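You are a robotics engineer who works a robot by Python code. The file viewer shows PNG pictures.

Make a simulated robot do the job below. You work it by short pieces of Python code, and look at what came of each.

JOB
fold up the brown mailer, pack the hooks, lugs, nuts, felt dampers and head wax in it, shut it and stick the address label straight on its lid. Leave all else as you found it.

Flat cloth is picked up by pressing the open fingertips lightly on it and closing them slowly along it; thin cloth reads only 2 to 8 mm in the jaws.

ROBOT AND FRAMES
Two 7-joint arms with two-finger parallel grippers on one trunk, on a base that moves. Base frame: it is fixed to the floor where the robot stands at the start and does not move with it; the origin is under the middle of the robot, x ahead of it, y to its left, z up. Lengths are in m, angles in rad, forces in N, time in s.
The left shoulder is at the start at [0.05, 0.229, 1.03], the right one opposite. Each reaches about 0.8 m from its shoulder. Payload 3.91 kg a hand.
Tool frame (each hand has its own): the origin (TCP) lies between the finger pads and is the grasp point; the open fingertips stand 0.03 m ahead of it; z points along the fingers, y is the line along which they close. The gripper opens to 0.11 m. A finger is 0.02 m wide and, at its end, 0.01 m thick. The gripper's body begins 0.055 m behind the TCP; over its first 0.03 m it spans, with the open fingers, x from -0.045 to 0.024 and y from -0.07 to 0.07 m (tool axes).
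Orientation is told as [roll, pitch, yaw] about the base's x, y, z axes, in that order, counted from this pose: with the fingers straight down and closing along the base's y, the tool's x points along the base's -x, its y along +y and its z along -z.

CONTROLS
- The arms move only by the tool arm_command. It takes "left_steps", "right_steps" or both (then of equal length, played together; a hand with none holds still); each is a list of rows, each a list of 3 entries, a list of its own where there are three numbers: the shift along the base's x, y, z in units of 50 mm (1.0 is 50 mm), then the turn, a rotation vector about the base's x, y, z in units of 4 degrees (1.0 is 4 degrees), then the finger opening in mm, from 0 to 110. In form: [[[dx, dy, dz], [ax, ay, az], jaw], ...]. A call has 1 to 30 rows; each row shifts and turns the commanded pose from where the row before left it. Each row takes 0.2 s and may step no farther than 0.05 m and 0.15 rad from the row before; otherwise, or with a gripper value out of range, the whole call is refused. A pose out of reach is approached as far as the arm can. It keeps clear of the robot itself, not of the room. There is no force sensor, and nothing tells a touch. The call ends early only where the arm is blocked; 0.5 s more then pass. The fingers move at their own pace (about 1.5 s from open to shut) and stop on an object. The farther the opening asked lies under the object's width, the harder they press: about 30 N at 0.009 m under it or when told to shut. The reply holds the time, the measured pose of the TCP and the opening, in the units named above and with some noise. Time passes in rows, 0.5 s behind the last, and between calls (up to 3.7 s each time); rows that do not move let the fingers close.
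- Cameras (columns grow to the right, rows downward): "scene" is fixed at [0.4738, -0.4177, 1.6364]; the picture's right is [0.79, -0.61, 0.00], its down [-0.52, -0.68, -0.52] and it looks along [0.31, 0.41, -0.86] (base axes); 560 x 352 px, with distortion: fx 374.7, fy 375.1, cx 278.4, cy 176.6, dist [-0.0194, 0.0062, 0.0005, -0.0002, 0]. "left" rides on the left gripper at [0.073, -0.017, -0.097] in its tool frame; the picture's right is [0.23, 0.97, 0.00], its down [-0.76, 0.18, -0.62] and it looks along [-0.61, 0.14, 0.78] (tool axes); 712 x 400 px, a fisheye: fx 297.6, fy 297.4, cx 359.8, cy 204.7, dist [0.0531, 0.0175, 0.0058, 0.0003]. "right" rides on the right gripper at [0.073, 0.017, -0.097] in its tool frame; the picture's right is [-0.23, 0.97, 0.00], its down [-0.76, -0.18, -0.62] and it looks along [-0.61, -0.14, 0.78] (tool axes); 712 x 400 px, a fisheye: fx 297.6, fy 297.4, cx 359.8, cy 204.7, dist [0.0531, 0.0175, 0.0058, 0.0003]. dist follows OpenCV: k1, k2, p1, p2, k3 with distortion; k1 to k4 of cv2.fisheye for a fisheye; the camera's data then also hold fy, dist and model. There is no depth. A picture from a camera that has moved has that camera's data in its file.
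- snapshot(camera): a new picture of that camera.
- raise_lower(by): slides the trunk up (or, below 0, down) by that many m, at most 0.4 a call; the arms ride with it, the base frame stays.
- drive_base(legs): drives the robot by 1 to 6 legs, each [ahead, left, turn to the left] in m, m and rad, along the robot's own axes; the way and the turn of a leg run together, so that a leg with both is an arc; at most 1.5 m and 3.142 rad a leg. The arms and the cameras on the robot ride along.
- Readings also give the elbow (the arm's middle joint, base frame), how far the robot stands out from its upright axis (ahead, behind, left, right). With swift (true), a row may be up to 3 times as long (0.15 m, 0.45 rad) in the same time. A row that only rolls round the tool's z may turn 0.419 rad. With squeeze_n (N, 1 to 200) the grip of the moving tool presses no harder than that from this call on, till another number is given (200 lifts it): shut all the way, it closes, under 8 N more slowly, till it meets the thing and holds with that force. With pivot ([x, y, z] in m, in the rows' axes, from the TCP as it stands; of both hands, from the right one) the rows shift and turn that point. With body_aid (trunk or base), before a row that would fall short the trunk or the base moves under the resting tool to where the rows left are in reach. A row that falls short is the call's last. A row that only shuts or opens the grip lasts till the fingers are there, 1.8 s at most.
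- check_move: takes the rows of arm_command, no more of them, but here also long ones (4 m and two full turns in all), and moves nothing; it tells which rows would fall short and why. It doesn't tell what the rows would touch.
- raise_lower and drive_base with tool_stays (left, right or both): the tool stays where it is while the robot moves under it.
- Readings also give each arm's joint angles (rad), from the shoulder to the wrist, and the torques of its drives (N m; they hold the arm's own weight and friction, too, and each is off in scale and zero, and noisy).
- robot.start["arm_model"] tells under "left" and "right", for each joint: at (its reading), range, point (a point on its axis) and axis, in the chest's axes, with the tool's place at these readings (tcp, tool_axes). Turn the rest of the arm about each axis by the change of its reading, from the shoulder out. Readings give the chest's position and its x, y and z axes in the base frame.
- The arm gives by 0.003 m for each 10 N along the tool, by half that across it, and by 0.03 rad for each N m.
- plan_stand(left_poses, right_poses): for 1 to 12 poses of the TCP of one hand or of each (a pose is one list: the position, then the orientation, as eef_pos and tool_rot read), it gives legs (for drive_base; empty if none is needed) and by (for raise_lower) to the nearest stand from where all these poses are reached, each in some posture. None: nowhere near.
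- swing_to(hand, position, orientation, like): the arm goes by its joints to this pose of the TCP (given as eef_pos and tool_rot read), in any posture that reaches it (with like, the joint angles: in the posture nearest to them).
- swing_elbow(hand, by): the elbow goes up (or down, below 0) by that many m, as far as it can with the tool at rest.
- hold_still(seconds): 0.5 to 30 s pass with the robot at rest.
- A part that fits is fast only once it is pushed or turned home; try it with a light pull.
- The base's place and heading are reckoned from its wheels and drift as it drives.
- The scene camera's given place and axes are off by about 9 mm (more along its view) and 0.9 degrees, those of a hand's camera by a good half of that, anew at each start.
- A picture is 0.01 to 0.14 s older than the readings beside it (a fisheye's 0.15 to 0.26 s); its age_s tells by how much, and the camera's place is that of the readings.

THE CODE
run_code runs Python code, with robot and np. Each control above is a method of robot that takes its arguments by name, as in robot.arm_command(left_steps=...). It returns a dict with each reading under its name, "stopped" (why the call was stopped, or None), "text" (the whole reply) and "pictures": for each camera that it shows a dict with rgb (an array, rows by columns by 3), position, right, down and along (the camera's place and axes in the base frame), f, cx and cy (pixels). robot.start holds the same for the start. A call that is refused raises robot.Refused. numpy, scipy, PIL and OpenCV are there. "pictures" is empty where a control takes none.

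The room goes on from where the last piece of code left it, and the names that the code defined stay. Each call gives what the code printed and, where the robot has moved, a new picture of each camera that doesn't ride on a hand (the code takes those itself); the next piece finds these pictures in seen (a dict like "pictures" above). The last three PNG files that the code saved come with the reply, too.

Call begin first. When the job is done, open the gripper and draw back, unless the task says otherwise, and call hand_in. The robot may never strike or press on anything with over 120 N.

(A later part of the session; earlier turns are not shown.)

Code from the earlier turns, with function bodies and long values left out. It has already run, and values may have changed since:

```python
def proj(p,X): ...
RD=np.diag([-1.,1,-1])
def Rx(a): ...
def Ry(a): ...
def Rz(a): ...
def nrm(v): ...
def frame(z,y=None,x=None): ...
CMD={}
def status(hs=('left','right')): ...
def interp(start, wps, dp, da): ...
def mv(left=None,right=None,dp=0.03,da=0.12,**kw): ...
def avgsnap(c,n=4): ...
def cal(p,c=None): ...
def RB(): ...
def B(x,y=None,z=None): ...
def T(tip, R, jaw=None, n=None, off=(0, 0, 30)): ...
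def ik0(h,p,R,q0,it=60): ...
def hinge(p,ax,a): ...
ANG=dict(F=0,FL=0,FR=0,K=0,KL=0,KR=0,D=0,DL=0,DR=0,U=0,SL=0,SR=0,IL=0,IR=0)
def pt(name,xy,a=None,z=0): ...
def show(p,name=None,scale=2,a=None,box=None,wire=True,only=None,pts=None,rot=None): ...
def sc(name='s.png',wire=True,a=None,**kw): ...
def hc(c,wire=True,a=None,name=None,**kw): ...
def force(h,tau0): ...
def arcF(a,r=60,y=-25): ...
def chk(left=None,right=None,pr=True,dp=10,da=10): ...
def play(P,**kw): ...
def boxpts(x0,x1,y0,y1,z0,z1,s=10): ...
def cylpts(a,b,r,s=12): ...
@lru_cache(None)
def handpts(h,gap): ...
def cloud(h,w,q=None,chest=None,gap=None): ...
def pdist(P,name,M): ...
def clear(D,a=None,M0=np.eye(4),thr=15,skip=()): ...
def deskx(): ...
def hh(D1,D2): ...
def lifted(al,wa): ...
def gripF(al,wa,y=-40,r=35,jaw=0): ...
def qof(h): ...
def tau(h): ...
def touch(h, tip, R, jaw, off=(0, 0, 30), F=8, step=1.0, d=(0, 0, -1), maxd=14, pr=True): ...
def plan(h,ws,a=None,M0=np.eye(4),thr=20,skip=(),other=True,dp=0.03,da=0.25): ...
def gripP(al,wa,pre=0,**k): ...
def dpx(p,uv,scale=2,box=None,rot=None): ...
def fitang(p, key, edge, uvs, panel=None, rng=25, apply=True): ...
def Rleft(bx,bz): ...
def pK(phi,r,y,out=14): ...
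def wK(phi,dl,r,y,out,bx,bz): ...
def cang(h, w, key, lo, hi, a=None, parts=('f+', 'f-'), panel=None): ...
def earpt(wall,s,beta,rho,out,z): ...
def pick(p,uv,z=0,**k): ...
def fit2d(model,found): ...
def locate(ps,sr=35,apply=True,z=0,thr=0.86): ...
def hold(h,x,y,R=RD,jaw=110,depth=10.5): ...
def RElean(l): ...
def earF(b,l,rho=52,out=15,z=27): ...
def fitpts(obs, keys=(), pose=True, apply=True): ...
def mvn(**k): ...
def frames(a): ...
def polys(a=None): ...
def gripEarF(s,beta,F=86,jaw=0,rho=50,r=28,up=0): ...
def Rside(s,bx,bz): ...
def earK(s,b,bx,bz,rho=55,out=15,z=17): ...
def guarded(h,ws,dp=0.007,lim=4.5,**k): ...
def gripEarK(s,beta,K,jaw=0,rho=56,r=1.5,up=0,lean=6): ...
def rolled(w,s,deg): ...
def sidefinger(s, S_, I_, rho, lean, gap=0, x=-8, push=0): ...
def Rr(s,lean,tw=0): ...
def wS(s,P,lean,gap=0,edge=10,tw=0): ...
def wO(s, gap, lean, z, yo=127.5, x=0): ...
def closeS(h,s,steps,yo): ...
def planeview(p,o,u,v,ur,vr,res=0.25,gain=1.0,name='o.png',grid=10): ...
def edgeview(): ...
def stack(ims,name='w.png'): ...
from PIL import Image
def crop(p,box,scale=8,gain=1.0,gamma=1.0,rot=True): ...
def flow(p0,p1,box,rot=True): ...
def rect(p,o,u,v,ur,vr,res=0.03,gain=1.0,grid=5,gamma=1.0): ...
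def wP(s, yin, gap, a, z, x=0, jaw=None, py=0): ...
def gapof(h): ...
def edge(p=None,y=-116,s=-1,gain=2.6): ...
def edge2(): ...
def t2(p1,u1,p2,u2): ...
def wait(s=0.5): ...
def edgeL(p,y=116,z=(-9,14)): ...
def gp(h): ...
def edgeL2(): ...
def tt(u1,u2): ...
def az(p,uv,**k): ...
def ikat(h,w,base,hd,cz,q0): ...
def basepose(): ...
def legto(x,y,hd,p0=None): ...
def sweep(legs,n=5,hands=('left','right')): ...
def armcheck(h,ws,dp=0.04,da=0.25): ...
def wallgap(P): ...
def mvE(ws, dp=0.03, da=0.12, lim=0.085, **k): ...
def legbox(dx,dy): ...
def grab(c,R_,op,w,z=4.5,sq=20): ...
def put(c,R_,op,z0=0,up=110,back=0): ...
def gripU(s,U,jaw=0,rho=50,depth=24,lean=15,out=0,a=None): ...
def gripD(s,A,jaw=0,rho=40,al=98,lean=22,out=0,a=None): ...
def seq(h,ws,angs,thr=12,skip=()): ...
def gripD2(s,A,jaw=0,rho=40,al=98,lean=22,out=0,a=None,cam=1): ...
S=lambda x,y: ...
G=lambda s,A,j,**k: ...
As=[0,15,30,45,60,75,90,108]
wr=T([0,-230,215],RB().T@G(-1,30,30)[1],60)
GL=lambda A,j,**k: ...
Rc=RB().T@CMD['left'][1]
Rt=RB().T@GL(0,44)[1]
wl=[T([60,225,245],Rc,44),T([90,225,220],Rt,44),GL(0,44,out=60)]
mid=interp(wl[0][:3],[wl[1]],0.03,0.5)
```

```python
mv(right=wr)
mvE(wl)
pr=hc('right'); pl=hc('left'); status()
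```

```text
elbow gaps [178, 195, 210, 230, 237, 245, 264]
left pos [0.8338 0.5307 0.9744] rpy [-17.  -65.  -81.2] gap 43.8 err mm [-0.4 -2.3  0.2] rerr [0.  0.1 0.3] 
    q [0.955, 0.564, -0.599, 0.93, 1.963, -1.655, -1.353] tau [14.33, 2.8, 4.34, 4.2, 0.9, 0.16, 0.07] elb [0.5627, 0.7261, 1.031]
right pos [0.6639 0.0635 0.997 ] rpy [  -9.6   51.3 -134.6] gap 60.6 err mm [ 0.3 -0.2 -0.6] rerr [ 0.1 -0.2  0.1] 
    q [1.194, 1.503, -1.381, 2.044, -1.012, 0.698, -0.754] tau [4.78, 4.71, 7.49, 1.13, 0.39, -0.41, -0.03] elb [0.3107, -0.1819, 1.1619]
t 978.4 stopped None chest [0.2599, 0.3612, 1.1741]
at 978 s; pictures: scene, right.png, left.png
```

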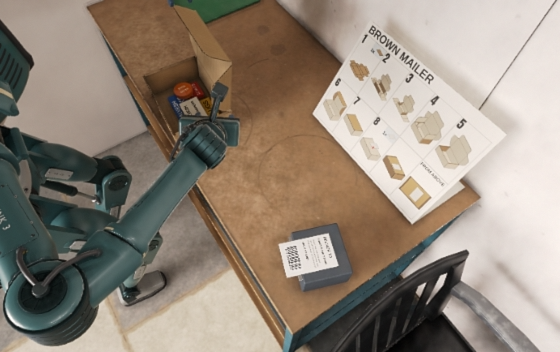

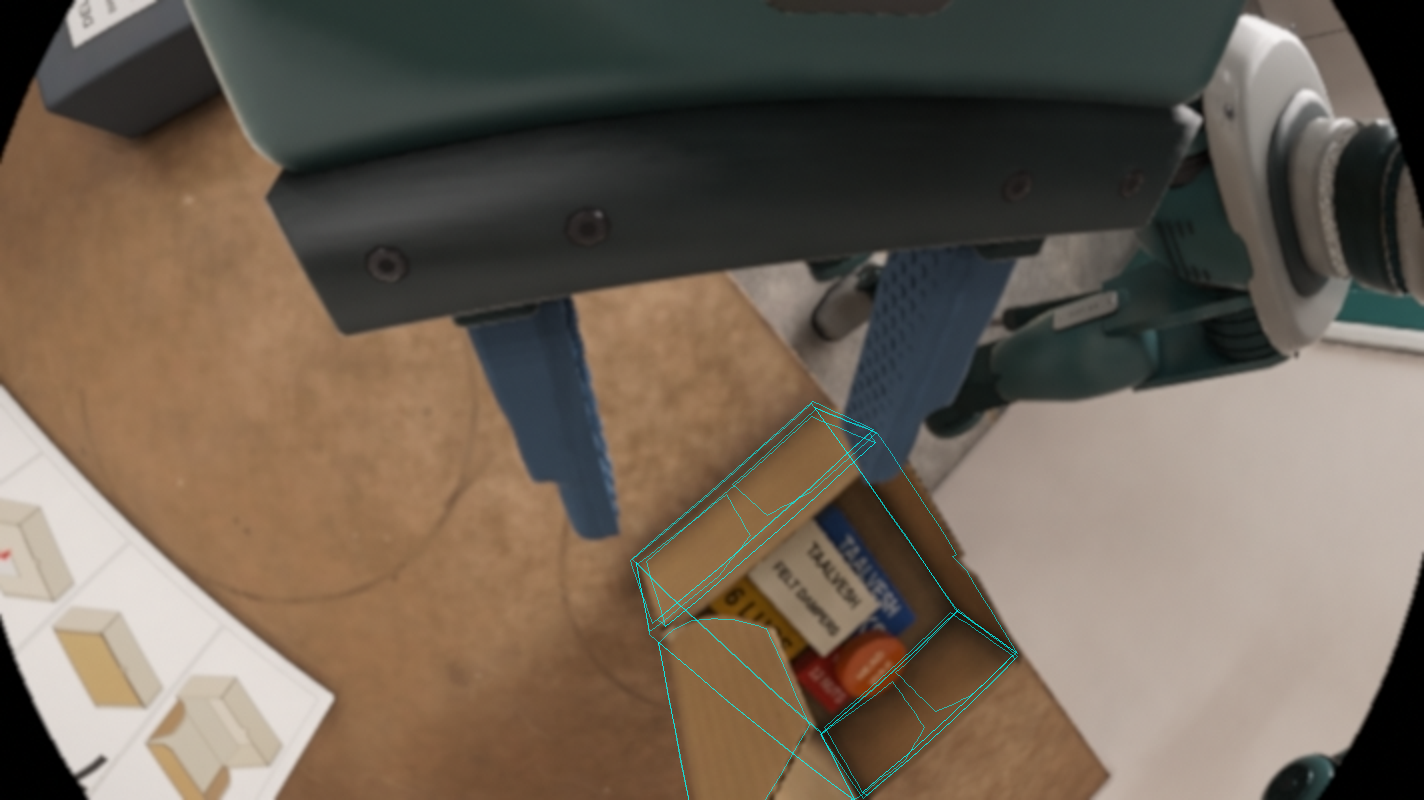

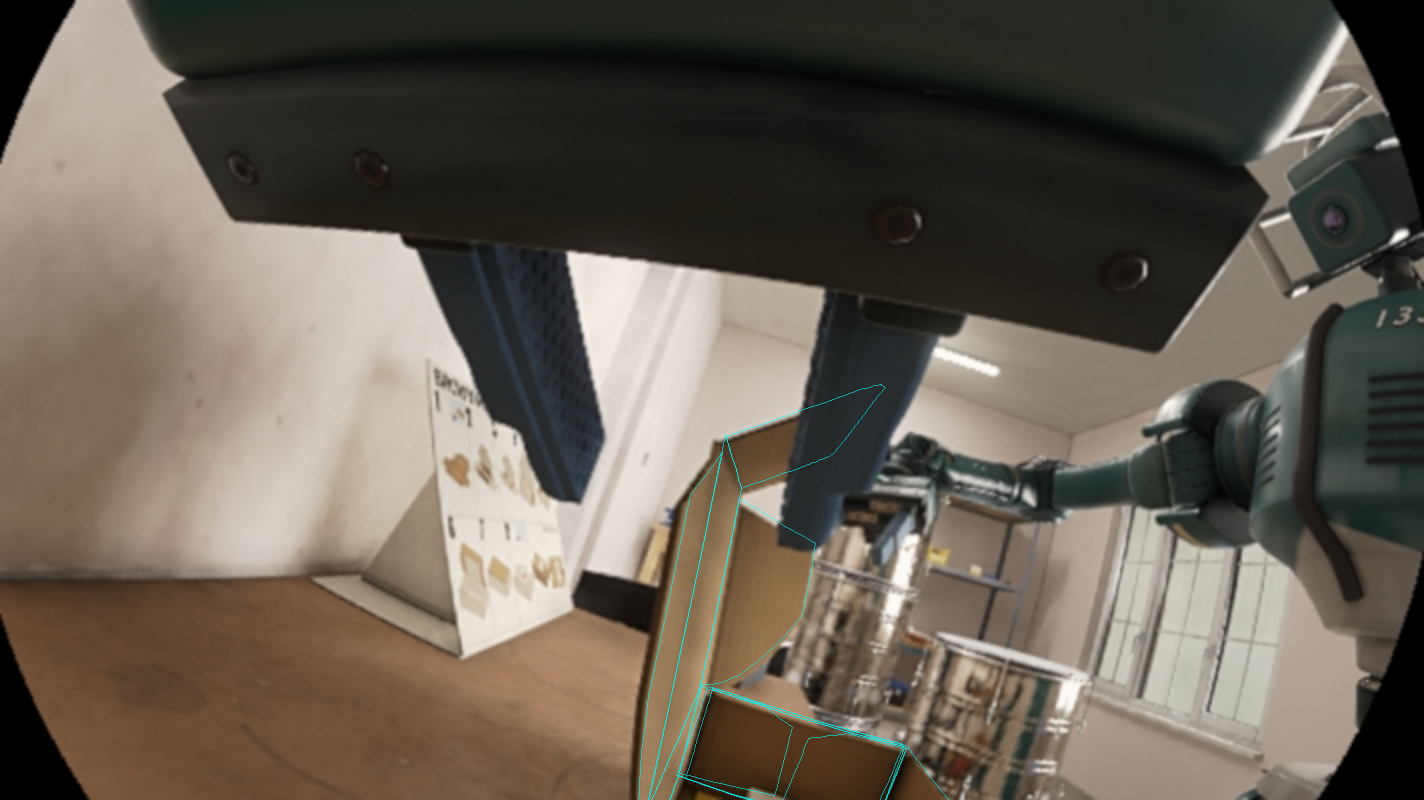

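```python
obs=[(pr,'SR',(80.5,-124.5),(634,566),-1.5),(pr,'SR',(-80.5,-124.5),(817,408),-1.5),(pr,'SL',(-80.5,202),(1018,657),-1.5),(pr,'DR',(224,-181.5),(772,628)),(pr,'DR',(281,-181.5),(812,724)),
(pl,'DL',(281,181.5),(680,506)),(pl,'D',(311.5,113),(717,441)),(pl,'SR',(-80.5,-202),(907,747),-1.5),(pl,'D',(311.5,-113),(741,488))]
fitpts(obs,keys=('D','DR'))
mvE(GL(0,44),dp=0.015); mv(left=GL(0,4.5),squeeze_n=30)
print(gp('left'))
mvE([GL(A,4.5) for A in (10,20,30,40,50)],dp=0.012,da=0.09)
ANG['DL']=49
pr=hc('right'); pl=hc('left'); status()
```

```text
pose [-0.2  3.7 -0.7] {'D': -1.9, 'DR': 71.2} px [2.9 2.1 1.2 1.3 1.2 7.7 5.2 0.5 0.3]
elbow gaps [276, 281]
3.8
elbow gaps [240, 211, 198, 201]
left pos [0.7739 0.4625 0.9569] rpy [ -9.3 -59.6 -39. ] gap 5.0 err mm [ 0.1 -1.5  0.3] rerr [0.3 0.2 0.3] 
    q [0.504, 0.826, -0.651, 1.998, 1.012, -0.764, 0.056] tau [9.04, 2.89, 5.81, 3.91, 0.02, 0.78, 0.07] elb [0.4606, 0.796, 0.9892]
right pos [0.6639 0.0633 0.9969] rpy [  -9.6   51.3 -134.6] gap 60.6 err mm [ 0.3 -0.4 -0.7] rerr [ 0.1 -0.2  0.1] 
    q [1.192, 1.503, -1.381, 2.042, -1.012, 0.696, -0.756] tau [4.53, 4.03, 7.38, 0.71, 0.28, -0.47, -0.05] elb [0.3119, -0.182, 1.1636]
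t 984.5 stopped None chest [0.2601, 0.3606, 1.1755]
at 984 s; pictures: scene, right.png, left.png
```

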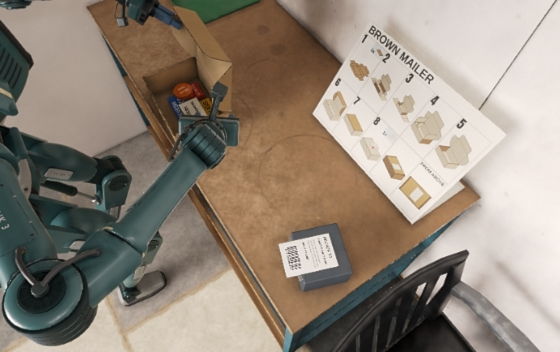

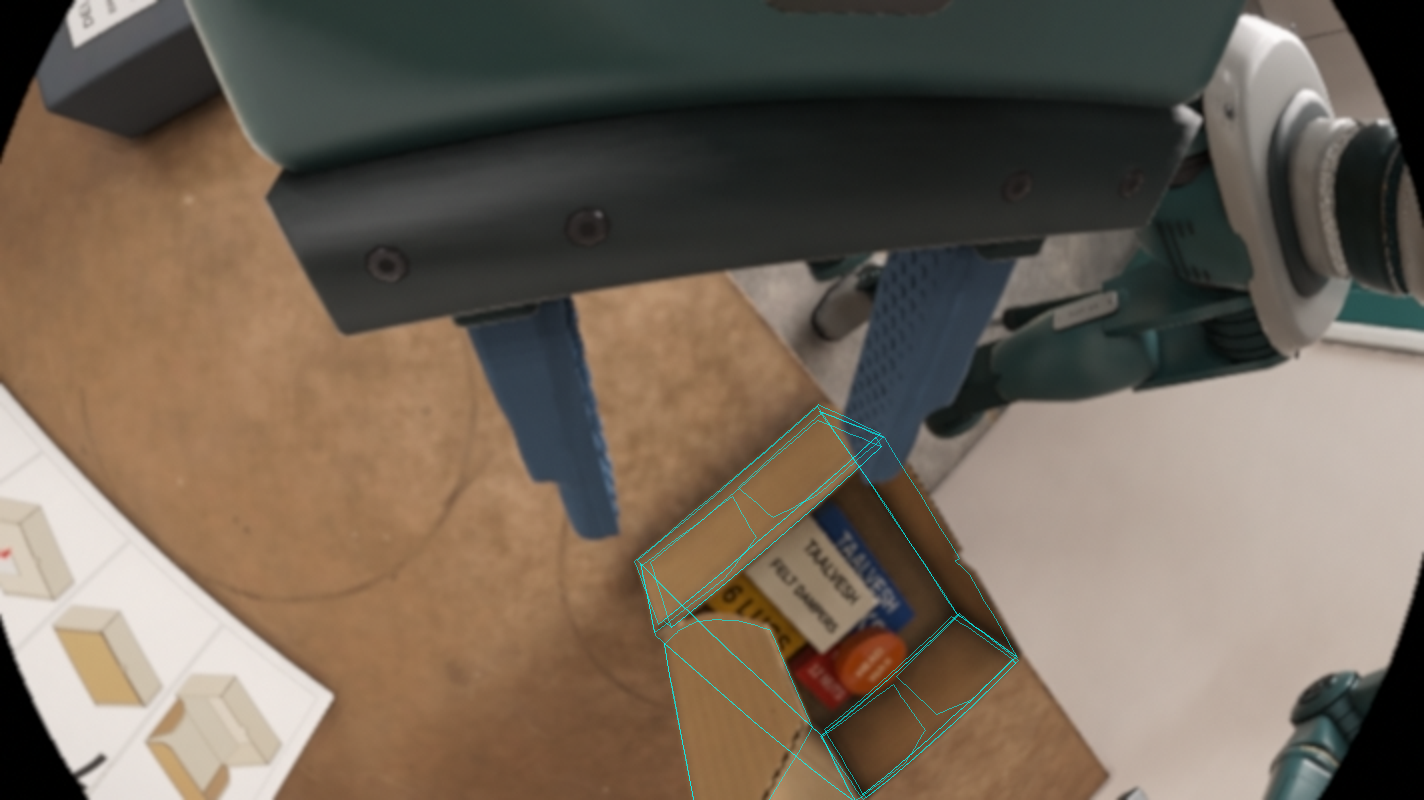

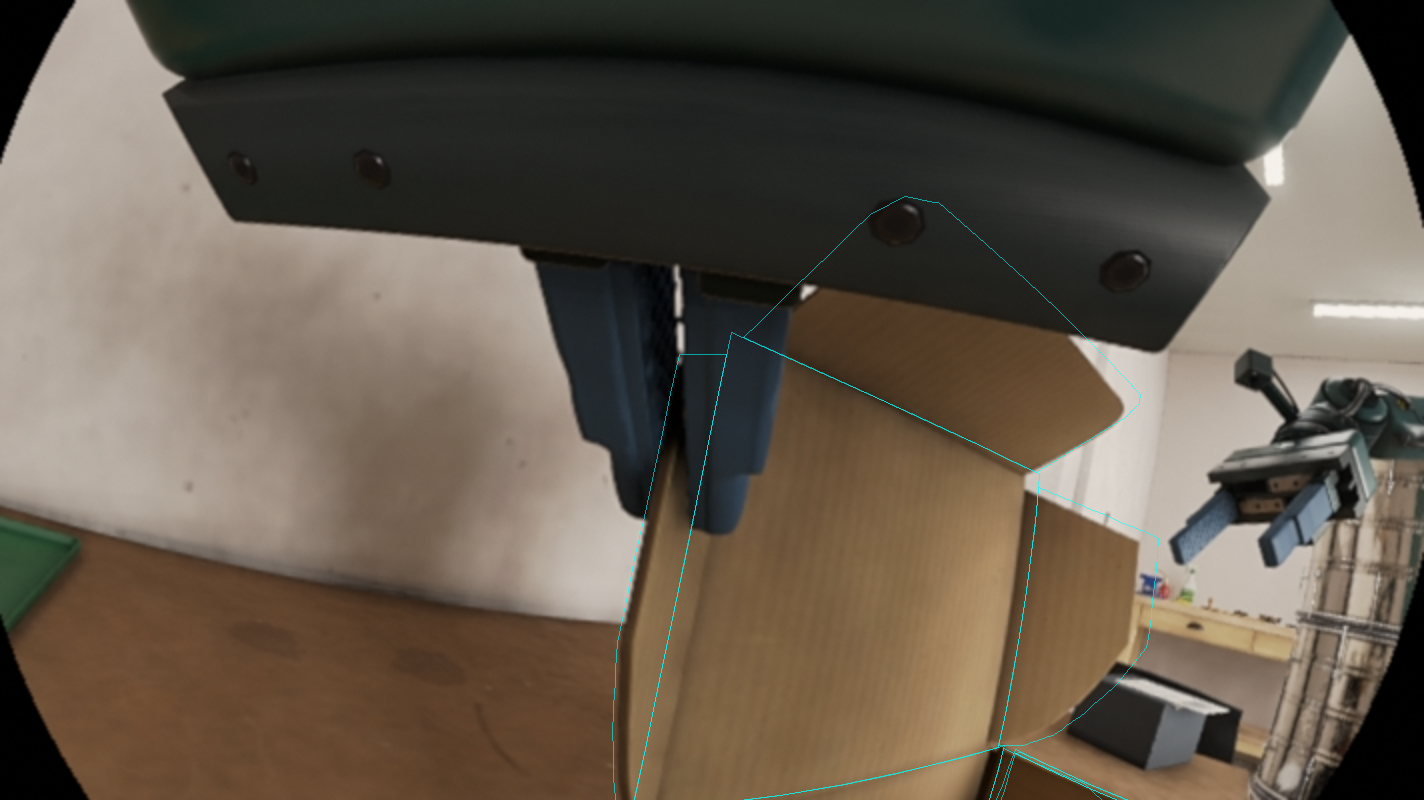

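```python
mvE([GL(A,4.5) for A in (60,70,80,90,100,108)],dp=0.012,da=0.09)
ANG['DL']=106
pr=hc('right'); pl=hc('left'); status()
```

```text
elbow gaps [236, 291, 352, 402]
left pos [0.751  0.3995 0.9584] rpy [  5.  -58.7   6.2] gap 4.1 err mm [-1.9 -2.5  0.2] rerr [0.3 0.2 0.4] 
    q [0.459, 0.115, -0.845, 1.991, -0.496, -1.703, 0.897] tau [9.19, -2.86, 2.44, 4.83, -0.47, 0.48, 0.03] elb [0.4751, 0.5939, 0.9004]
right pos [0.664  0.0631 0.9968] rpy [  -9.6   51.3 -134.6] gap 60.6 err mm [ 0.4 -0.6 -0.8] rerr [ 0.1 -0.2  0.1] 
    q [1.192, 1.503, -1.381, 2.044, -1.014, 0.696, -0.756] tau [3.9, 4.59, 7.48, 0.46, 0.37, -0.45, -0.04] elb [0.3119, -0.182, 1.1636]
t 988.4 stopped None chest [0.2603, 0.3605, 1.1754]
at 988 s; pictures: scene, right.png, left.png
```

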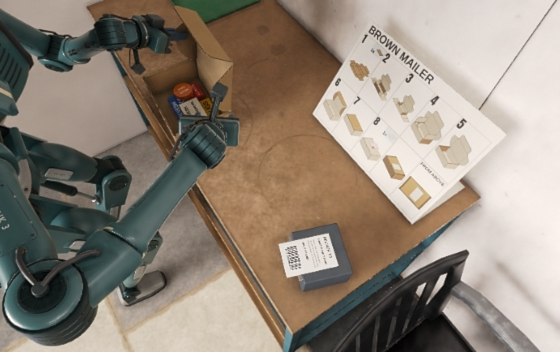

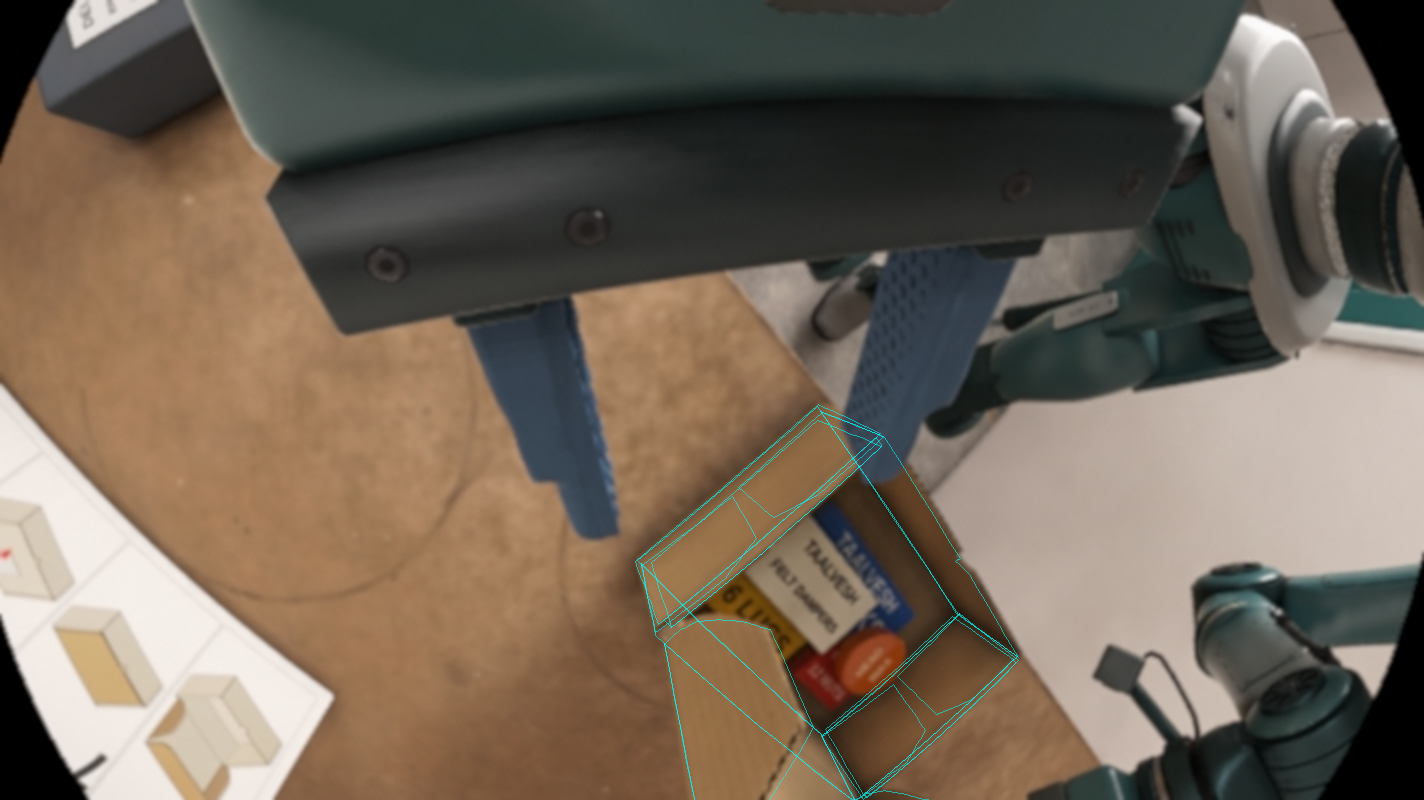

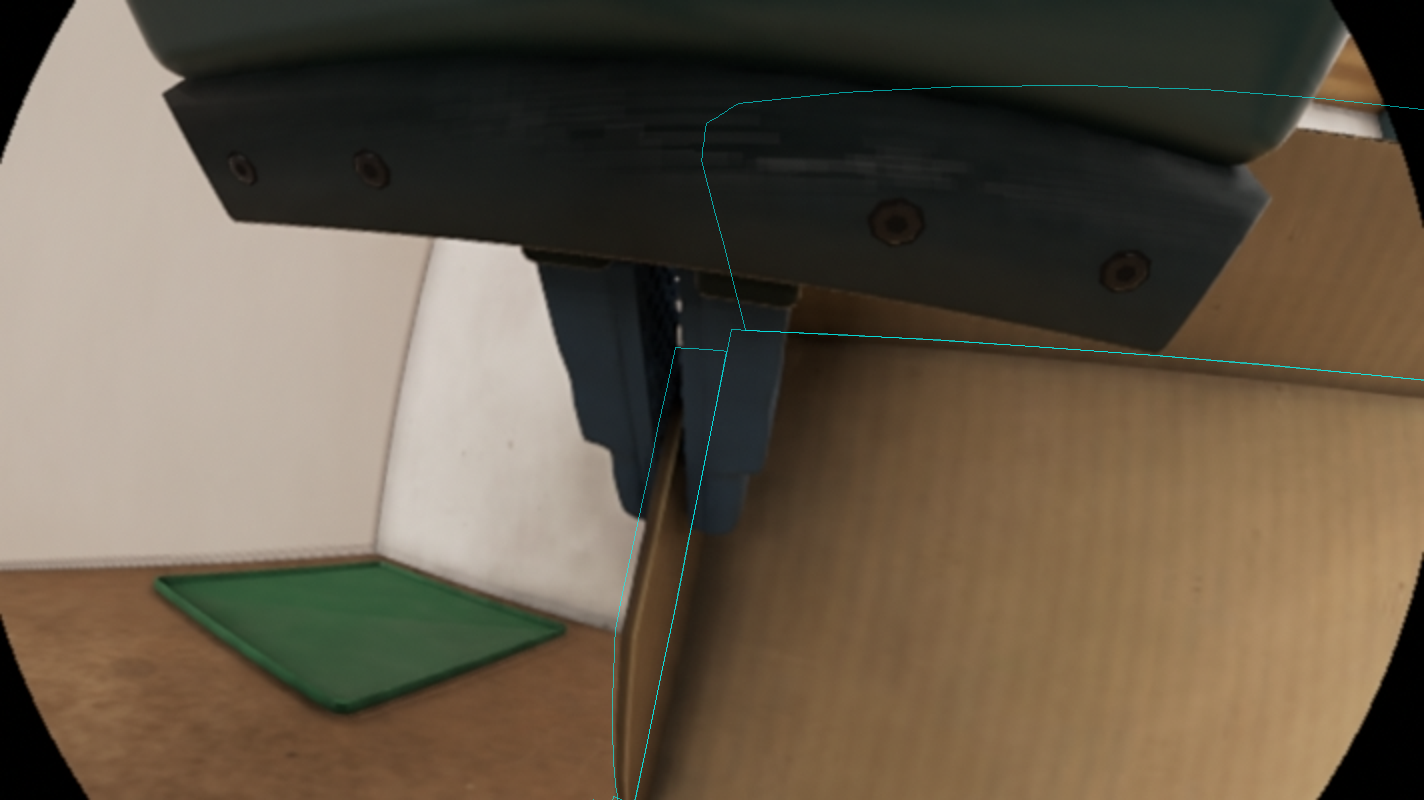

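```python
mvE([GL(A,4.5) for A in (98,88,76)],dp=0.012,da=0.09)
mv(left=GL(76,30))
mvE(GL(76,30,out=55),dp=0.015)
ANG['DL']=72
pr=hc('right'); pl=hc('left'); status()
```

```text
elbow gaps [343, 291, 276]
elbow gaps [259, 260]
left pos [0.712  0.4538 0.9882] rpy [ -3.2 -58.4 -18.3] gap 29.8 err mm [-1.2 -3.3  1.4] rerr [0.2 0.3 0.5] 
    q [0.337, 0.592, -0.602, 2.386, 0.204, -1.335, 0.656] tau [7.8, 1.94, 3.89, 4.35, -0.39, 0.62, 0.01] elb [0.4409, 0.7384, 0.9294]
right pos [0.664  0.0633 0.9969] rpy [  -9.6   51.3 -134.6] gap 60.6 err mm [ 0.4 -0.4 -0.7] rerr [ 0.1 -0.2  0.1] 
    q [1.192, 1.503, -1.382, 2.042, -1.012, 0.696, -0.757] tau [4.22, 4.15, 6.72, 0.55, 0.32, -0.45, 0.02] elb [0.3119, -0.182, 1.1636]
t 993.8 stopped None chest [0.2602, 0.3607, 1.1758]
at 994 s; pictures: scene, right.png, left.png
```

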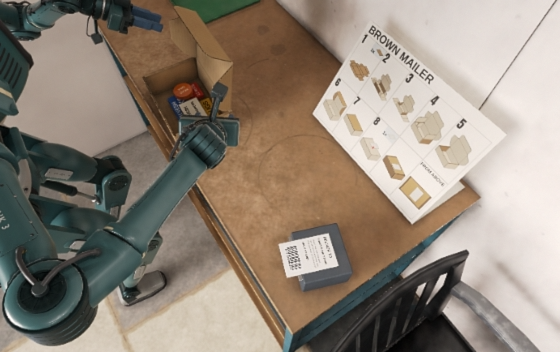

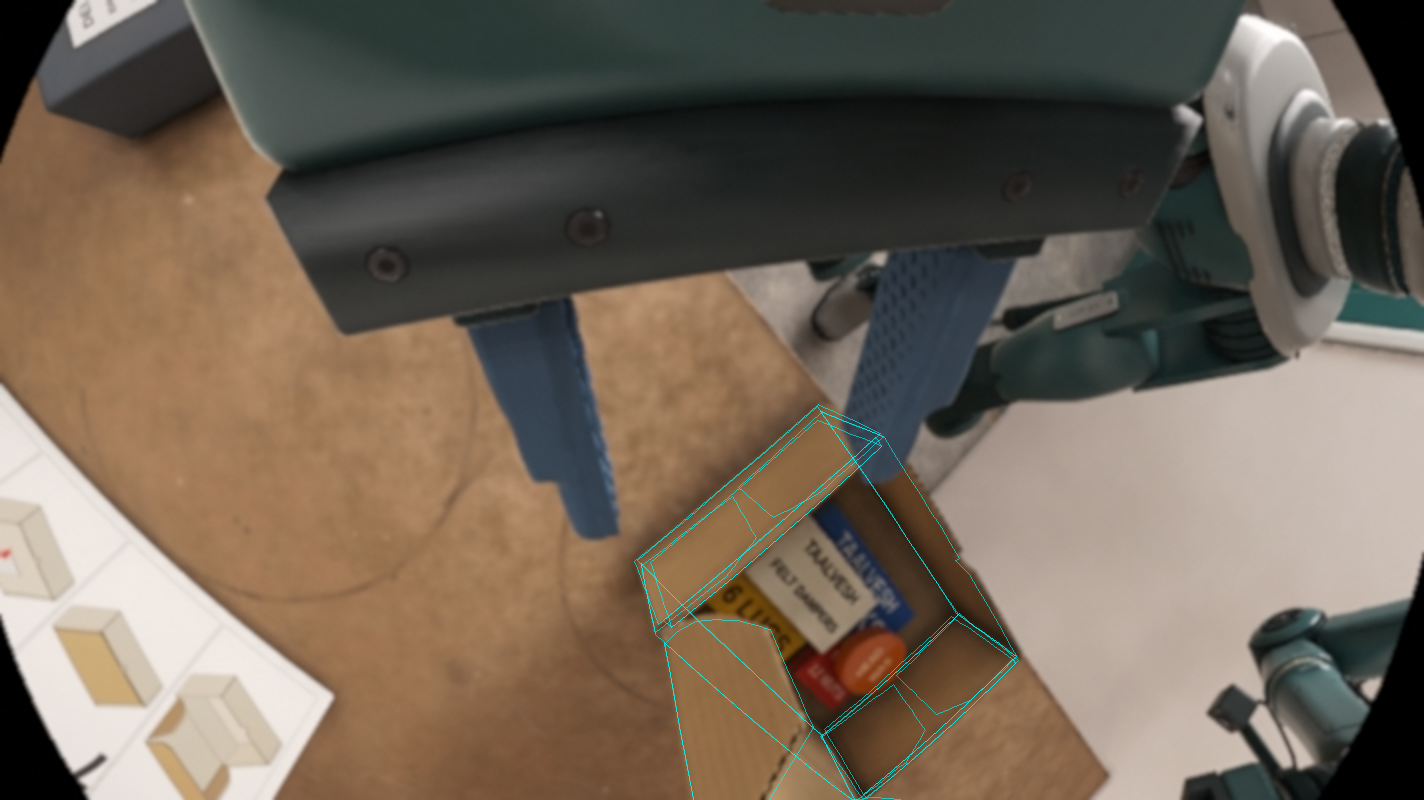

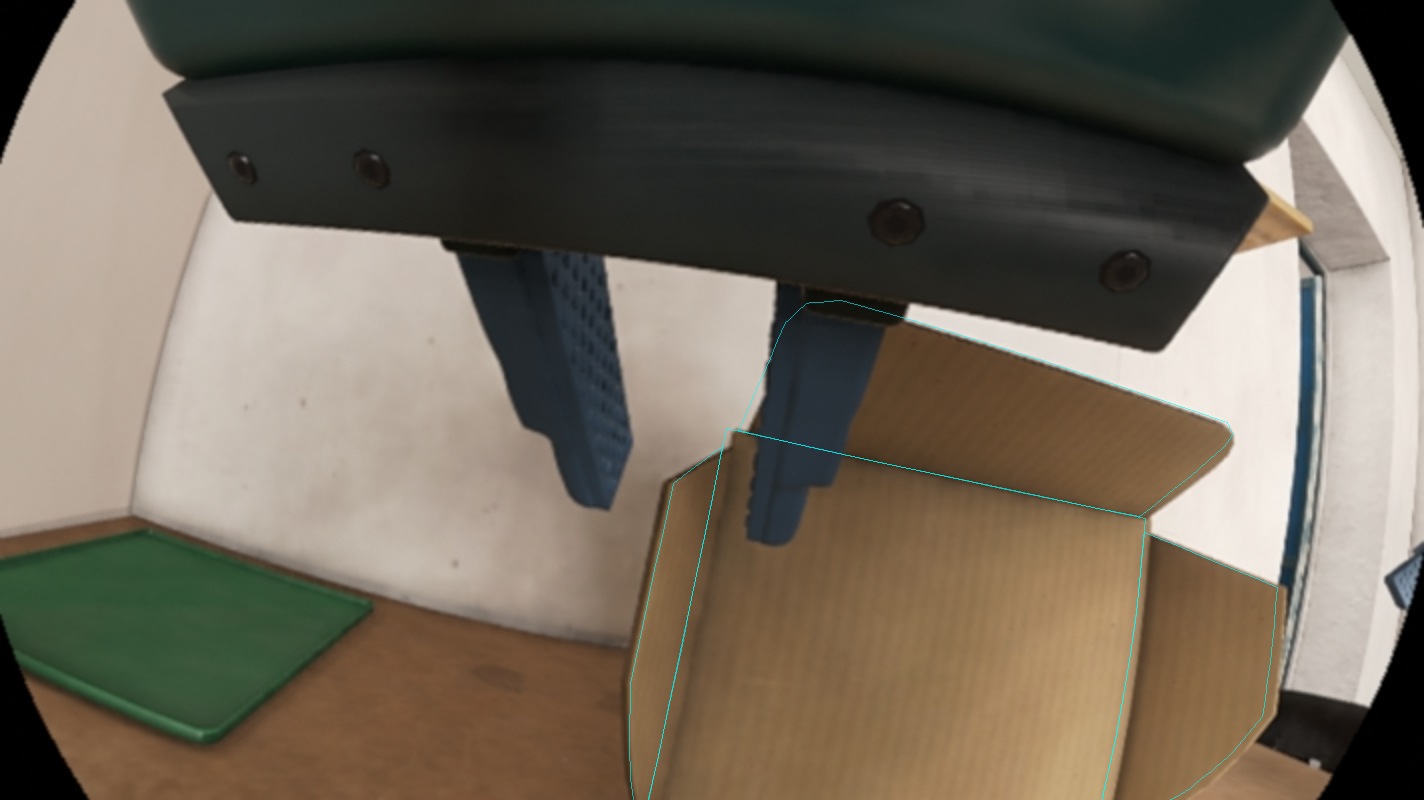

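```python
ANG['DL']=69; ANG['DR']=70
def strad(s,D,lam,A=96,al=115,b1=42,b2=42,K=None,dy=0,dz=0,out=0,cam=1,jaw=None):
    n='DL' if s>0 else 'DR'; a=dict(ANG,D=D); a[n]=A
    if K is not None: a['K']=K
    Ms=frames(a); X=Ms['D'][:3,0]; Y=Ms['D'][:3,1]; Z=Ms['D'][:3,2]
    P1=(Ms['D']@np.array([157+al,s*(113-b1),-3,1]))[:3]; P2=(Ms[n]@np.array([157+al,s*(113+b2),-3,1]))[:3]
    c=nrm(P2-P1); gap=np.linalg.norm(P2-P1); w=nrm(np.cross(c,X)); w*=np.sign(w@Z)
    l=np.radians(lam); z=-X*np.cos(l)+w*np.sin(l); x=X*np.sin(l)+w*np.cos(l)
    return T((P1+P2)/2+s*Y*dy-Z*dz-z*out,frame(z,x=cam*x),round(gap,1) if jaw is None else jaw,off=(8*cam,0,29))
for s,h in ((1,'left'),(-1,'right')):
    for lam0,lam1 in ((25,45),(35,60)):
        Ds=[-2,10,22,34,46,54,61]; lams=np.interp(Ds,[-2,61],[lam0,lam1])
        print(h,lam0,lam1, 'gap',strad(s,0,30)[2])
        seq(h,[strad(s,-2,lam0,dy=24,dz=8,out=70),strad(s,-2,lam0,dy=24,dz=8)]+[strad(s,D,l) for D,l in zip(Ds,lams)],[{},{}]+[{'D':D,'DL':96,'DR':96} for D in Ds],thr=20)
```

```text
@lru_cache(None)
left 25 45 gap 58.4
[121. 142. 248.] [ 1.55  0.08 -1.14  0.34  1.58 -2.01  1.15] e0.011 m0.00 elb [-102.  244.  413.] wall 363 {}
[ 93. 120. 187.] [ 1.52  0.19 -1.59  0.61  2.02 -1.78  1.26] e0.000 m0.22 elb [-107.  275.  395.] wall 332 {'f+:DL': 5, 'f-:D': 8, 'f-:U': 19, 'f-:DL': 19}
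[ 85.  96. 188.] [ 1.52  0.19 -1.58  0.69  2.04 -1.75  1.33] e0.000 m0.26 elb [-107.  275.  395.] wall 333 {'f+:U': 18, 'f+:DL': 0, 'f-:D': 0, 'f-:U': 12}
[ 62.  95. 185.] [ 1.48  0.43 -1.51  1.17  1.94 -1.54  1.49] e0.000 m0.47 elb [-130.  346.  388.] wall 263 {'f+:DL': 0, 'f-:D': 0, 'f-:U': 13}
[ 39.  95. 177.] [ 1.42  0.59 -1.45  1.48  1.8  -1.37  1.57] e0.000 m0.64 elb [-156.  389.  373.] wall 221 {'f+:DL': 0, 'f-:D': 0, 'f-:U': 15}
[ 19.  95. 165.] [ 1.32  0.71 -1.39  1.73  1.64 -1.23  1.61] e0.000 m0.78 elb [-184.  420.  354.] wall 192 {'f+:DL': 0, 'f-:D': 0, 'f-:U': 17}
[  3.  95. 149.] [ 1.19  0.81 -1.34  1.91  1.45 -1.09  1.62] e0.000 m0.60 elb [-213.  442.  332.] wall 171 {'f+:DL': 0, 'f-:D': 0, 'f-:U': 19}
[ -7.  94. 136.] [ 1.08  0.86 -1.29  2.    1.3  -1.01  1.61] e0.000 m0.51 elb [-233.  452.  314.] wall 161 {'f+:DL': 0, 'f-:D': 0}
[-13.  94. 124.] [ 0.96  0.89 -1.24  2.06  1.17 -0.94  1.59] e0.000 m0.45 elb [-252.  458.  298.] wall 155 {'f+:DL': 0, 'f-:D': 0}
left 35 60 gap 58.4
[126. 149. 240.] [ 1.46  0.1  -0.73  0.33  1.28 -2.01  1.14] e0.050 m0.00 elb [-104.  255.  391.] wall 353 {}
[ 92. 119. 186.] [ 1.46 -0.01 -1.31  0.13  1.82 -1.98  1.03] e0.002 m0.03 elb [-102.  215.  383.] wall 371 {'f+:DL': 5, 'f-:D': 8, 'f-:DL': 19}
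[ 84.  95. 187.] [ 1.46  0.08 -1.49  0.39  2.05 -1.89  1.19] e0.000 m0.12 elb [-103.  242.  379.] wall 363 {'f+:DL': 0, 'f-:D': 0, 'f-:U': 16}
[ 61.  95. 184.] [ 1.41  0.39 -1.44  0.99  2.05 -1.63  1.36] e0.000 m0.38 elb [-127.  334.  369.] wall 274 {'f+:DL': 0, 'f-:D': 0, 'f-:U': 19}
[ 39.  94. 176.] [ 1.33  0.55 -1.35  1.31  1.95 -1.47  1.4 ] e0.000 m0.54 elb [-154.  380.  350.] wall 230 {'f+:DL': 0, 'f-:D': 0}
[ 19.  94. 164.] [ 1.22  0.67 -1.28  1.54  1.84 -1.33  1.39] e0.000 m0.68 elb [-182.  410.  330.] wall 201 {'f+:DL': 0, 'f-:D': 0}
[  3.  93. 147.] [ 1.1   0.76 -1.21  1.71  1.73 -1.2   1.33] e0.000 m0.80 elb [-210.  431.  310.] wall 181 {'f+:DL': 0, 'f-:D': 0}
[ -7.  93. 135.] [ 1.01  0.81 -1.17  1.8   1.65 -1.12  1.27] e0.000 m0.72 elb [-229.  440.  296.] wall 172 {'f+:DL': 0, 'f-:D': 0}
[-13.  93. 123.] [ 0.92  0.84 -1.13  1.85  1.59 -1.05  1.2 ] e0.000 m0.66 elb [-245.  446.  285.] wall 166 {'f+:DL': 0, 'f-:D': 0}
right 25 45 gap 58.4
[ 121. -142.  248.] [ 1.7   0.33 -1.83  0.65 -0.86  1.8  -1.87] e0.000 m0.21 elb [ -78. -301.  444.] wall 759 {}
[  93. -120.  187.] [ 1.59  0.42 -1.76  0.91 -0.94  1.63 -1.75] e0.000 m0.38 elb [ -83. -328.  414.] wall 735 {'f+:D': 8, 'f+:U': 19, 'f+:DR': 19, 'f-:DR': 6}
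[ 85. -96. 188.] [ 1.59  0.4  -1.75  0.96 -0.95  1.6  -1.69] e0.000 m0.41 elb [ -81. -321.  414.] wall 711 {'f+:D': 0, 'f+:U': 12, 'f-:U': 18, 'f-:DR': 0}
[ 62. -95. 185.] [ 1.55  0.59 -1.64  1.34 -1.12  1.41 -1.56] e0.000 m0.59 elb [-103. -378.  406.] wall 715 {'f+:D': 0, 'f+:U': 13, 'f-:DR': 0}
[ 39. -95. 177.] [ 1.48  0.73 -1.54  1.62 -1.3   1.27 -1.47] e0.000 m0.74 elb [-127. -416.  389.] wall 719 {'f+:D': 0, 'f+:U': 15, 'f-:DR': 0}
[ 19. -95. 165.] [ 1.37  0.85 -1.48  1.85 -1.51  1.14 -1.4 ] e0.000 m0.66 elb [-151. -444.  370.] wall 723 {'f+:D': 0, 'f+:U': 17, 'f-:DR': 0}
[  3. -95. 149.] [ 1.26  0.94 -1.44  2.03 -1.74  1.01 -1.36] e0.000 m0.49 elb [-176. -465.  352.] wall 727 {'f+:D': 0, 'f+:U': 19, 'f-:DR': 0}
[ -7. -94. 136.] [ 1.15  0.99 -1.42  2.11 -1.91  0.93 -1.34] e0.000 m0.40 elb [-192. -475.  339.] wall 726 {'f+:D': 0, 'f-:DR': 0}
[-13. -94. 124.] [ 1.03  1.01 -1.37  2.17 -2.08  0.86 -1.33] e0.000 m0.35 elb [-208. -482.  323.] wall 726 {'f+:D': 0, 'f-:DR': 0}
right 35 60 gap 58.4
[ 126. -149.  240.] [ 1.58  0.17 -1.74  0.2  -0.86  2.01 -2.06] e0.003 m0.00 elb [ -71. -251.  412.] wall 787 {}
[  92. -119.  186.] [ 1.54  0.37 -1.77  0.73 -0.8   1.72 -1.86] e0.000 m0.29 elb [ -80. -315.  399.] wall 755 {'f+:D': 8, 'f+:DR': 19, 'f-:DR': 6}
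[ 84. -95. 187.] [ 1.54  0.36 -1.75  0.8  -0.8   1.68 -1.8 ] e0.000 m0.33 elb [ -79. -312.  399.] wall 731 {'f+:D': 0, 'f+:U': 16, 'f-:DR': 0}
[ 61. -95. 184.] [ 1.5   0.57 -1.63  1.19 -0.94  1.47 -1.71] e0.000 m0.54 elb [-101. -373.  393.] wall 731 {'f+:D': 0, 'f+:U': 19, 'f-:DR': 0}
[ 39. -94. 176.] [ 1.42  0.72 -1.52  1.47 -1.09  1.31 -1.67] e0.000 m0.70 elb [-126. -413.  376.] wall 730 {'f+:D': 0, 'f-:DR': 0}
[ 19. -94. 164.] [ 1.31  0.83 -1.43  1.68 -1.24  1.17 -1.67] e0.000 m0.83 elb [-152. -442.  357.] wall 728 {'f+:D': 0, 'f-:DR': 0}
[  3. -93. 147.] [ 1.18  0.92 -1.36  1.84 -1.38  1.04 -1.71] e0.000 m0.67 elb [-176. -462.  339.] wall 727 {'f+:D': 0, 'f-:DR': 0}
[ -7. -93. 135.] [ 1.09  0.96 -1.32  1.92 -1.48  0.95 -1.75] e0.000 m0.59 elb [-192. -472.  327.] wall 726 {'f+:D': 0, 'f-:DR': 0}
[-13. -93. 123.] [ 1.02  0.99 -1.3   1.97 -1.56  0.87 -1.8 ] e0.000 m0.54 elb [-205. -478.  319.] wall 726 {'f+:D': 0, 'f-:DR': 0}
at 994 s; pictures: none, as the robot has not moved
```

```python
ANG['D']=-2
wl=[T([-10,200,225],RB().T@CMD['left'][1],40),T([30,225,220],Rx(-10)@Ry(-20)@Rz(25)@RD,58.4),strad(1,-2,22,dy=95,dz=12)]
wr=[strad(-1,-2,22,dy=95,dz=12)]
print(plan('left',wl),plan('right',wr))
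for s,h in ((1,'left'),(-1,'right')):
    seq(h,[strad(s,-2,22,dy=d,dz=12) for d in (95,70,50,35,24)],[{}]*5,thr=20)
```

```text
1 [ -2. 178. 219.] ik 0.000 mg 0.05 {} 
2 [-10. 200. 225.] ik 0.000 mg 0.02 {} 
every row is in reach
every row is in reach
True True
[ 97. 191. 187.] [ 1.54  0.31 -1.62  0.64  1.99 -1.8   1.16] e0.000 m0.21 elb [-116.  312.  401.] wall 296 {}
[ 97. 166. 187.] [ 1.54  0.27 -1.64  0.65  2.02 -1.78  1.2 ] e0.000 m0.23 elb [-112.  301.  402.] wall 307 {}
[ 97. 146. 187.] [ 1.54  0.24 -1.63  0.65  2.01 -1.77  1.23] e0.000 m0.24 elb [-110.  291.  401.] wall 317 {'f-:D': 13, 'f-:DL': 13}
[ 97. 131. 187.] [ 1.54  0.21 -1.62  0.65  2.01 -1.76  1.26] e0.000 m0.25 elb [-108.  282.  400.] wall 325 {'f+:DL': 17, 'f-:D': 11, 'f-:DL': 14}
[ 97. 120. 187.] [ 1.53  0.19 -1.61  0.64  2.   -1.76  1.27] e0.000 m0.25 elb [-107.  276.  399.] wall 332 {'f+:DL': 6, 'f-:D': 11}
[  97. -191.  187.] [ 1.61  0.55 -1.78  0.95 -1.    1.66 -1.84] e0.000 m0.35 elb [ -97. -366.  419.] wall 800 {}
[  97. -166.  187.] [ 1.61  0.5  -1.78  0.95 -0.99  1.64 -1.8 ] e0.000 m0.37 elb [ -92. -353.  419.] wall 776 {}
[  97. -146.  187.] [ 1.61  0.46 -1.77  0.95 -0.99  1.63 -1.77] e0.000 m0.38 elb [ -88. -342.  419.] wall 756 {'f+:D': 13, 'f+:DR': 13}
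[  97. -131.  187.] [ 1.61  0.43 -1.77  0.94 -0.99  1.62 -1.74] e0.000 m0.38 elb [ -85. -333.  418.] wall 741 {'f+:D': 11, 'f+:DR': 14, 'f-:DR': 17}
[  97. -120.  187.] [ 1.6   0.41 -1.76  0.93 -0.99  1.62 -1.73] e0.000 m0.39 elb [ -83. -326.  417.] wall 730 {'f+:D': 11, 'f-:DR': 7}
at 994 s; pictures: scene
```

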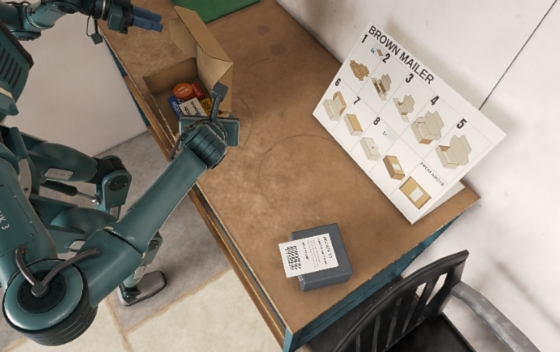

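```python
wl[0]=T([12,190,212],RB().T@CMD['left'][1],40)
print(plan('left',wl))
mvE(wl); mv(right=wr)
pr=hc('right'); pl=hc('left'); status()
```

```text
every row is in reach
True
elbow gaps [213, 232, 248, 241, 268, 317, 356]
left pos [0.8369 0.4956 0.9783] rpy [ 6.6 27.  43. ] gap 58.9 err mm [-1.2 -2.9  0.5] rerr [ 0.2  0.4 -0.1] 
    q [1.37, 0.271, -1.072, 0.648, 1.496, -1.969, 1.196] tau [17.2, -0.29, 3.53, 2.23, 0.46, -0.31, -0.03] elb [0.6256, 0.6324, 1.125]
right pos [0.7838 0.1034 0.9772] rpy [ -6.2  27.2 -58.3] gap 58.9 err mm [-1.1 -0.4 -0.6] rerr [ 0.3  0.2 -0.1] 
    q [1.473, 0.552, -1.473, 0.948, -1.225, 1.772, -1.785] tau [10.1, 1.1, 6.03, 0.86, 0.38, 0.19, 0.07] elb [0.5559, -0.0337, 1.1513]
t 1003.6 stopped None chest [0.2591, 0.36, 1.1747]
at 1004 s; pictures: scene, right.png, left.png
```

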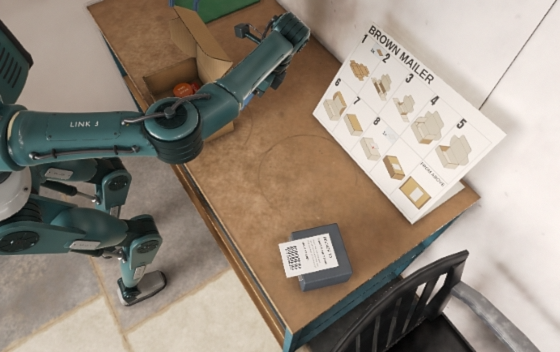

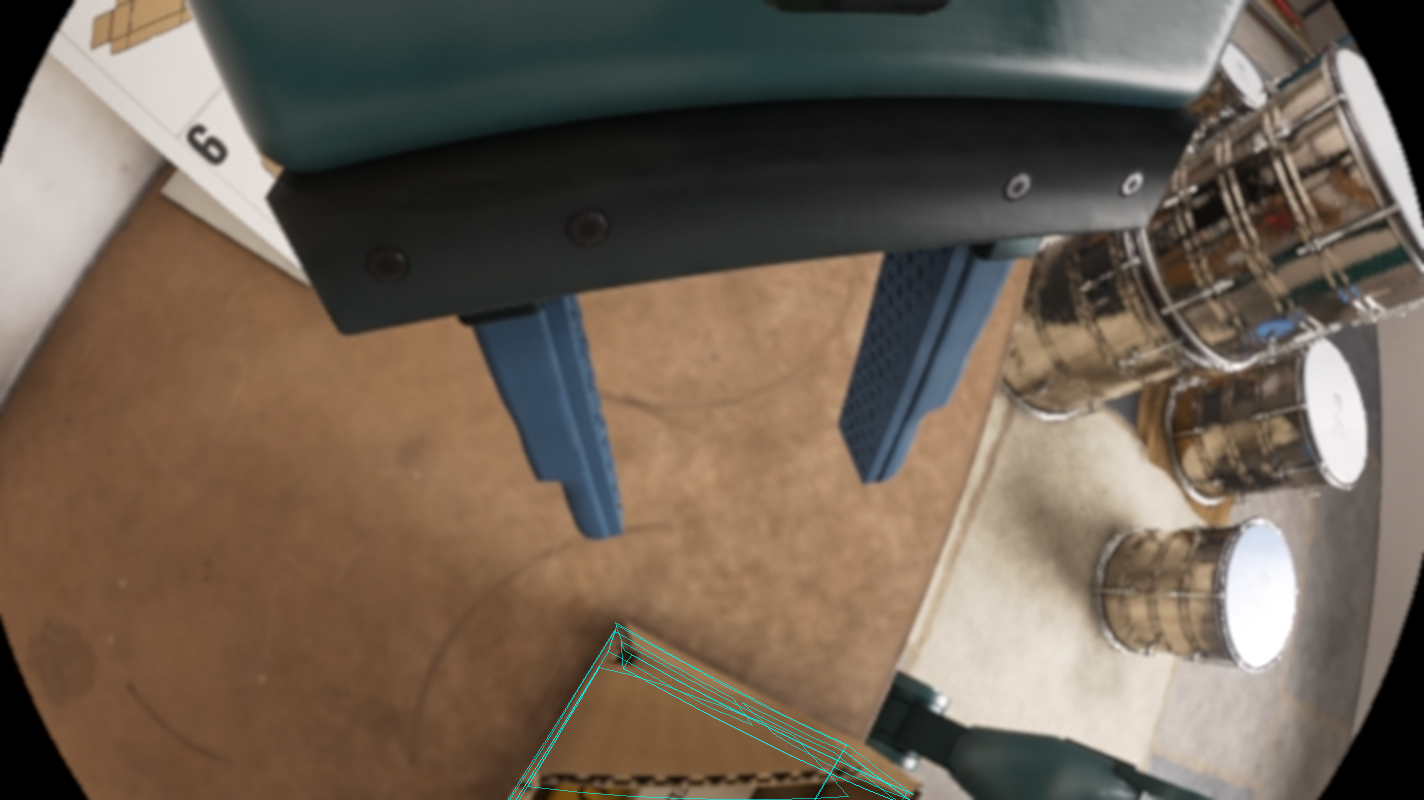

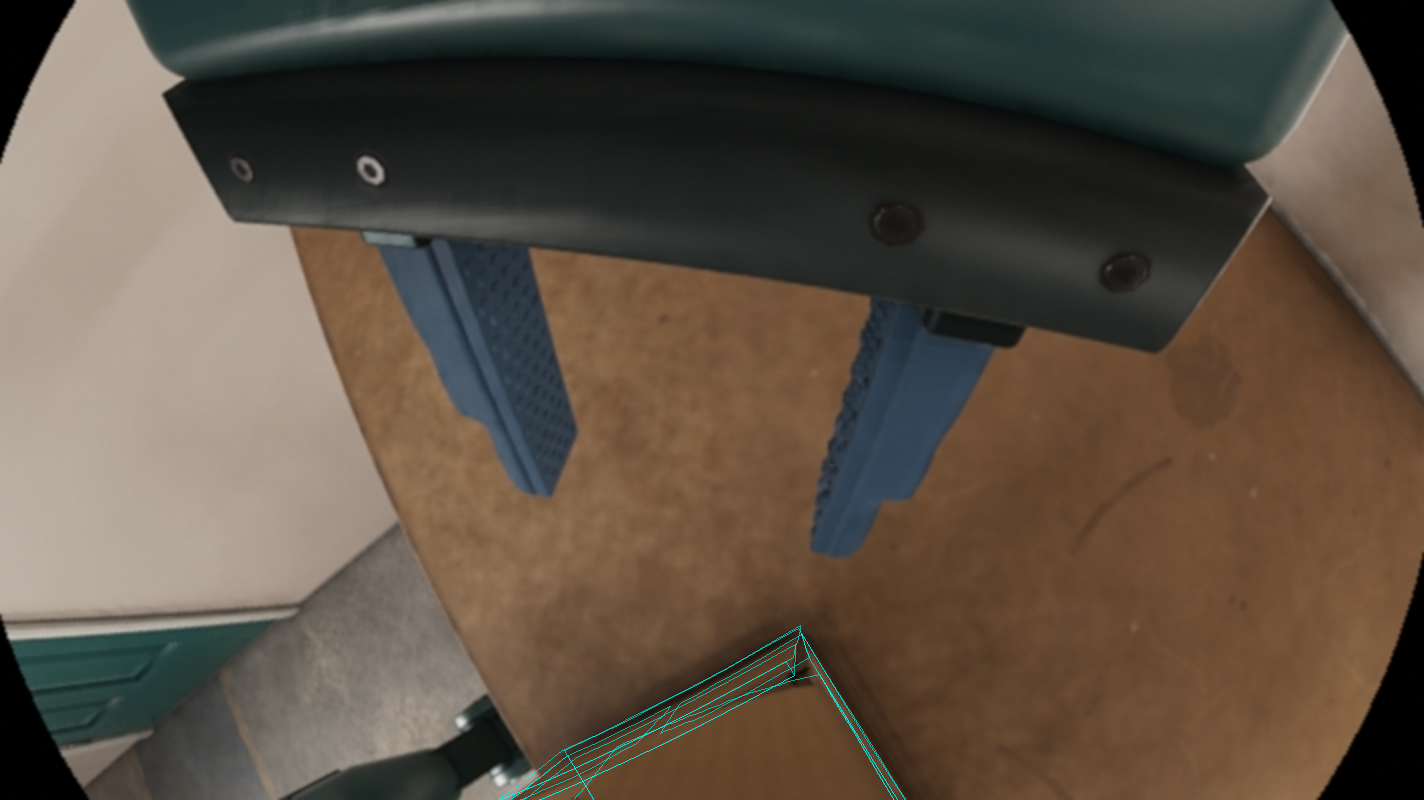

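```python
mv(left=strad(1,-2,22,dy=55,dz=12),right=strad(-1,-2,22,dy=55,dz=12),dp=0.015)
pr=avgsnap('right',3); pl=avgsnap('left',3)
Image.fromarray(crop(pr,(200,230,500,400),4,gain=1.3)).save('r.png'); Image.fromarray(crop(pl,(220,230,520,400),4,gain=1.5)).save('l.png')
def where(p,n,xy,z=-1.5,a=None):
    uv=proj(cal(p),B(pt(n,xy,a=a,z=z))); return np.array([711,399])-uv
for p,s,x0 in ((pr,-1,200),(pl,1,220)):
    S_='SL' if s>0 else 'SR'; Dn='DL' if s>0 else 'DR'
    for n,xy in ((S_,(80.5,s*124.5)),(S_,(-80.5,s*124.5)),(S_,(80.5,s*202)),(S_,(-80.5,s*202)),('D',(311.5,s*113)),(Dn,(281,s*181.5)),(Dn,(224,s*181.5))):
        print(n,xy,((where(p,n,xy)-[x0,230])*4).round())
```

```text
SR (80.5, -124.5) [508. 201.]
SR (-80.5, -124.5) [961. 453.]
SR (80.5, -202) [549. 220.]
SR (-80.5, -202) [1104.  521.]
D (311.5, -113) [486. 305.]
DR (281, -181.5) [1066.  369.]
DR (224, -181.5) [911. 332.]
SL (80.5, 124.5) [642. 202.]
SL (-80.5, 124.5) [178. 459.]
SL (80.5, 202) [604. 225.]
SL (-80.5, 202) [ 32. 532.]
D (311.5, 113) [696. 342.]
DL (281, 181.5) [ 67. 387.]
DL (224, 181.5) [229. 340.]
at 1005 s; pictures: scene, r.png, l.png
```

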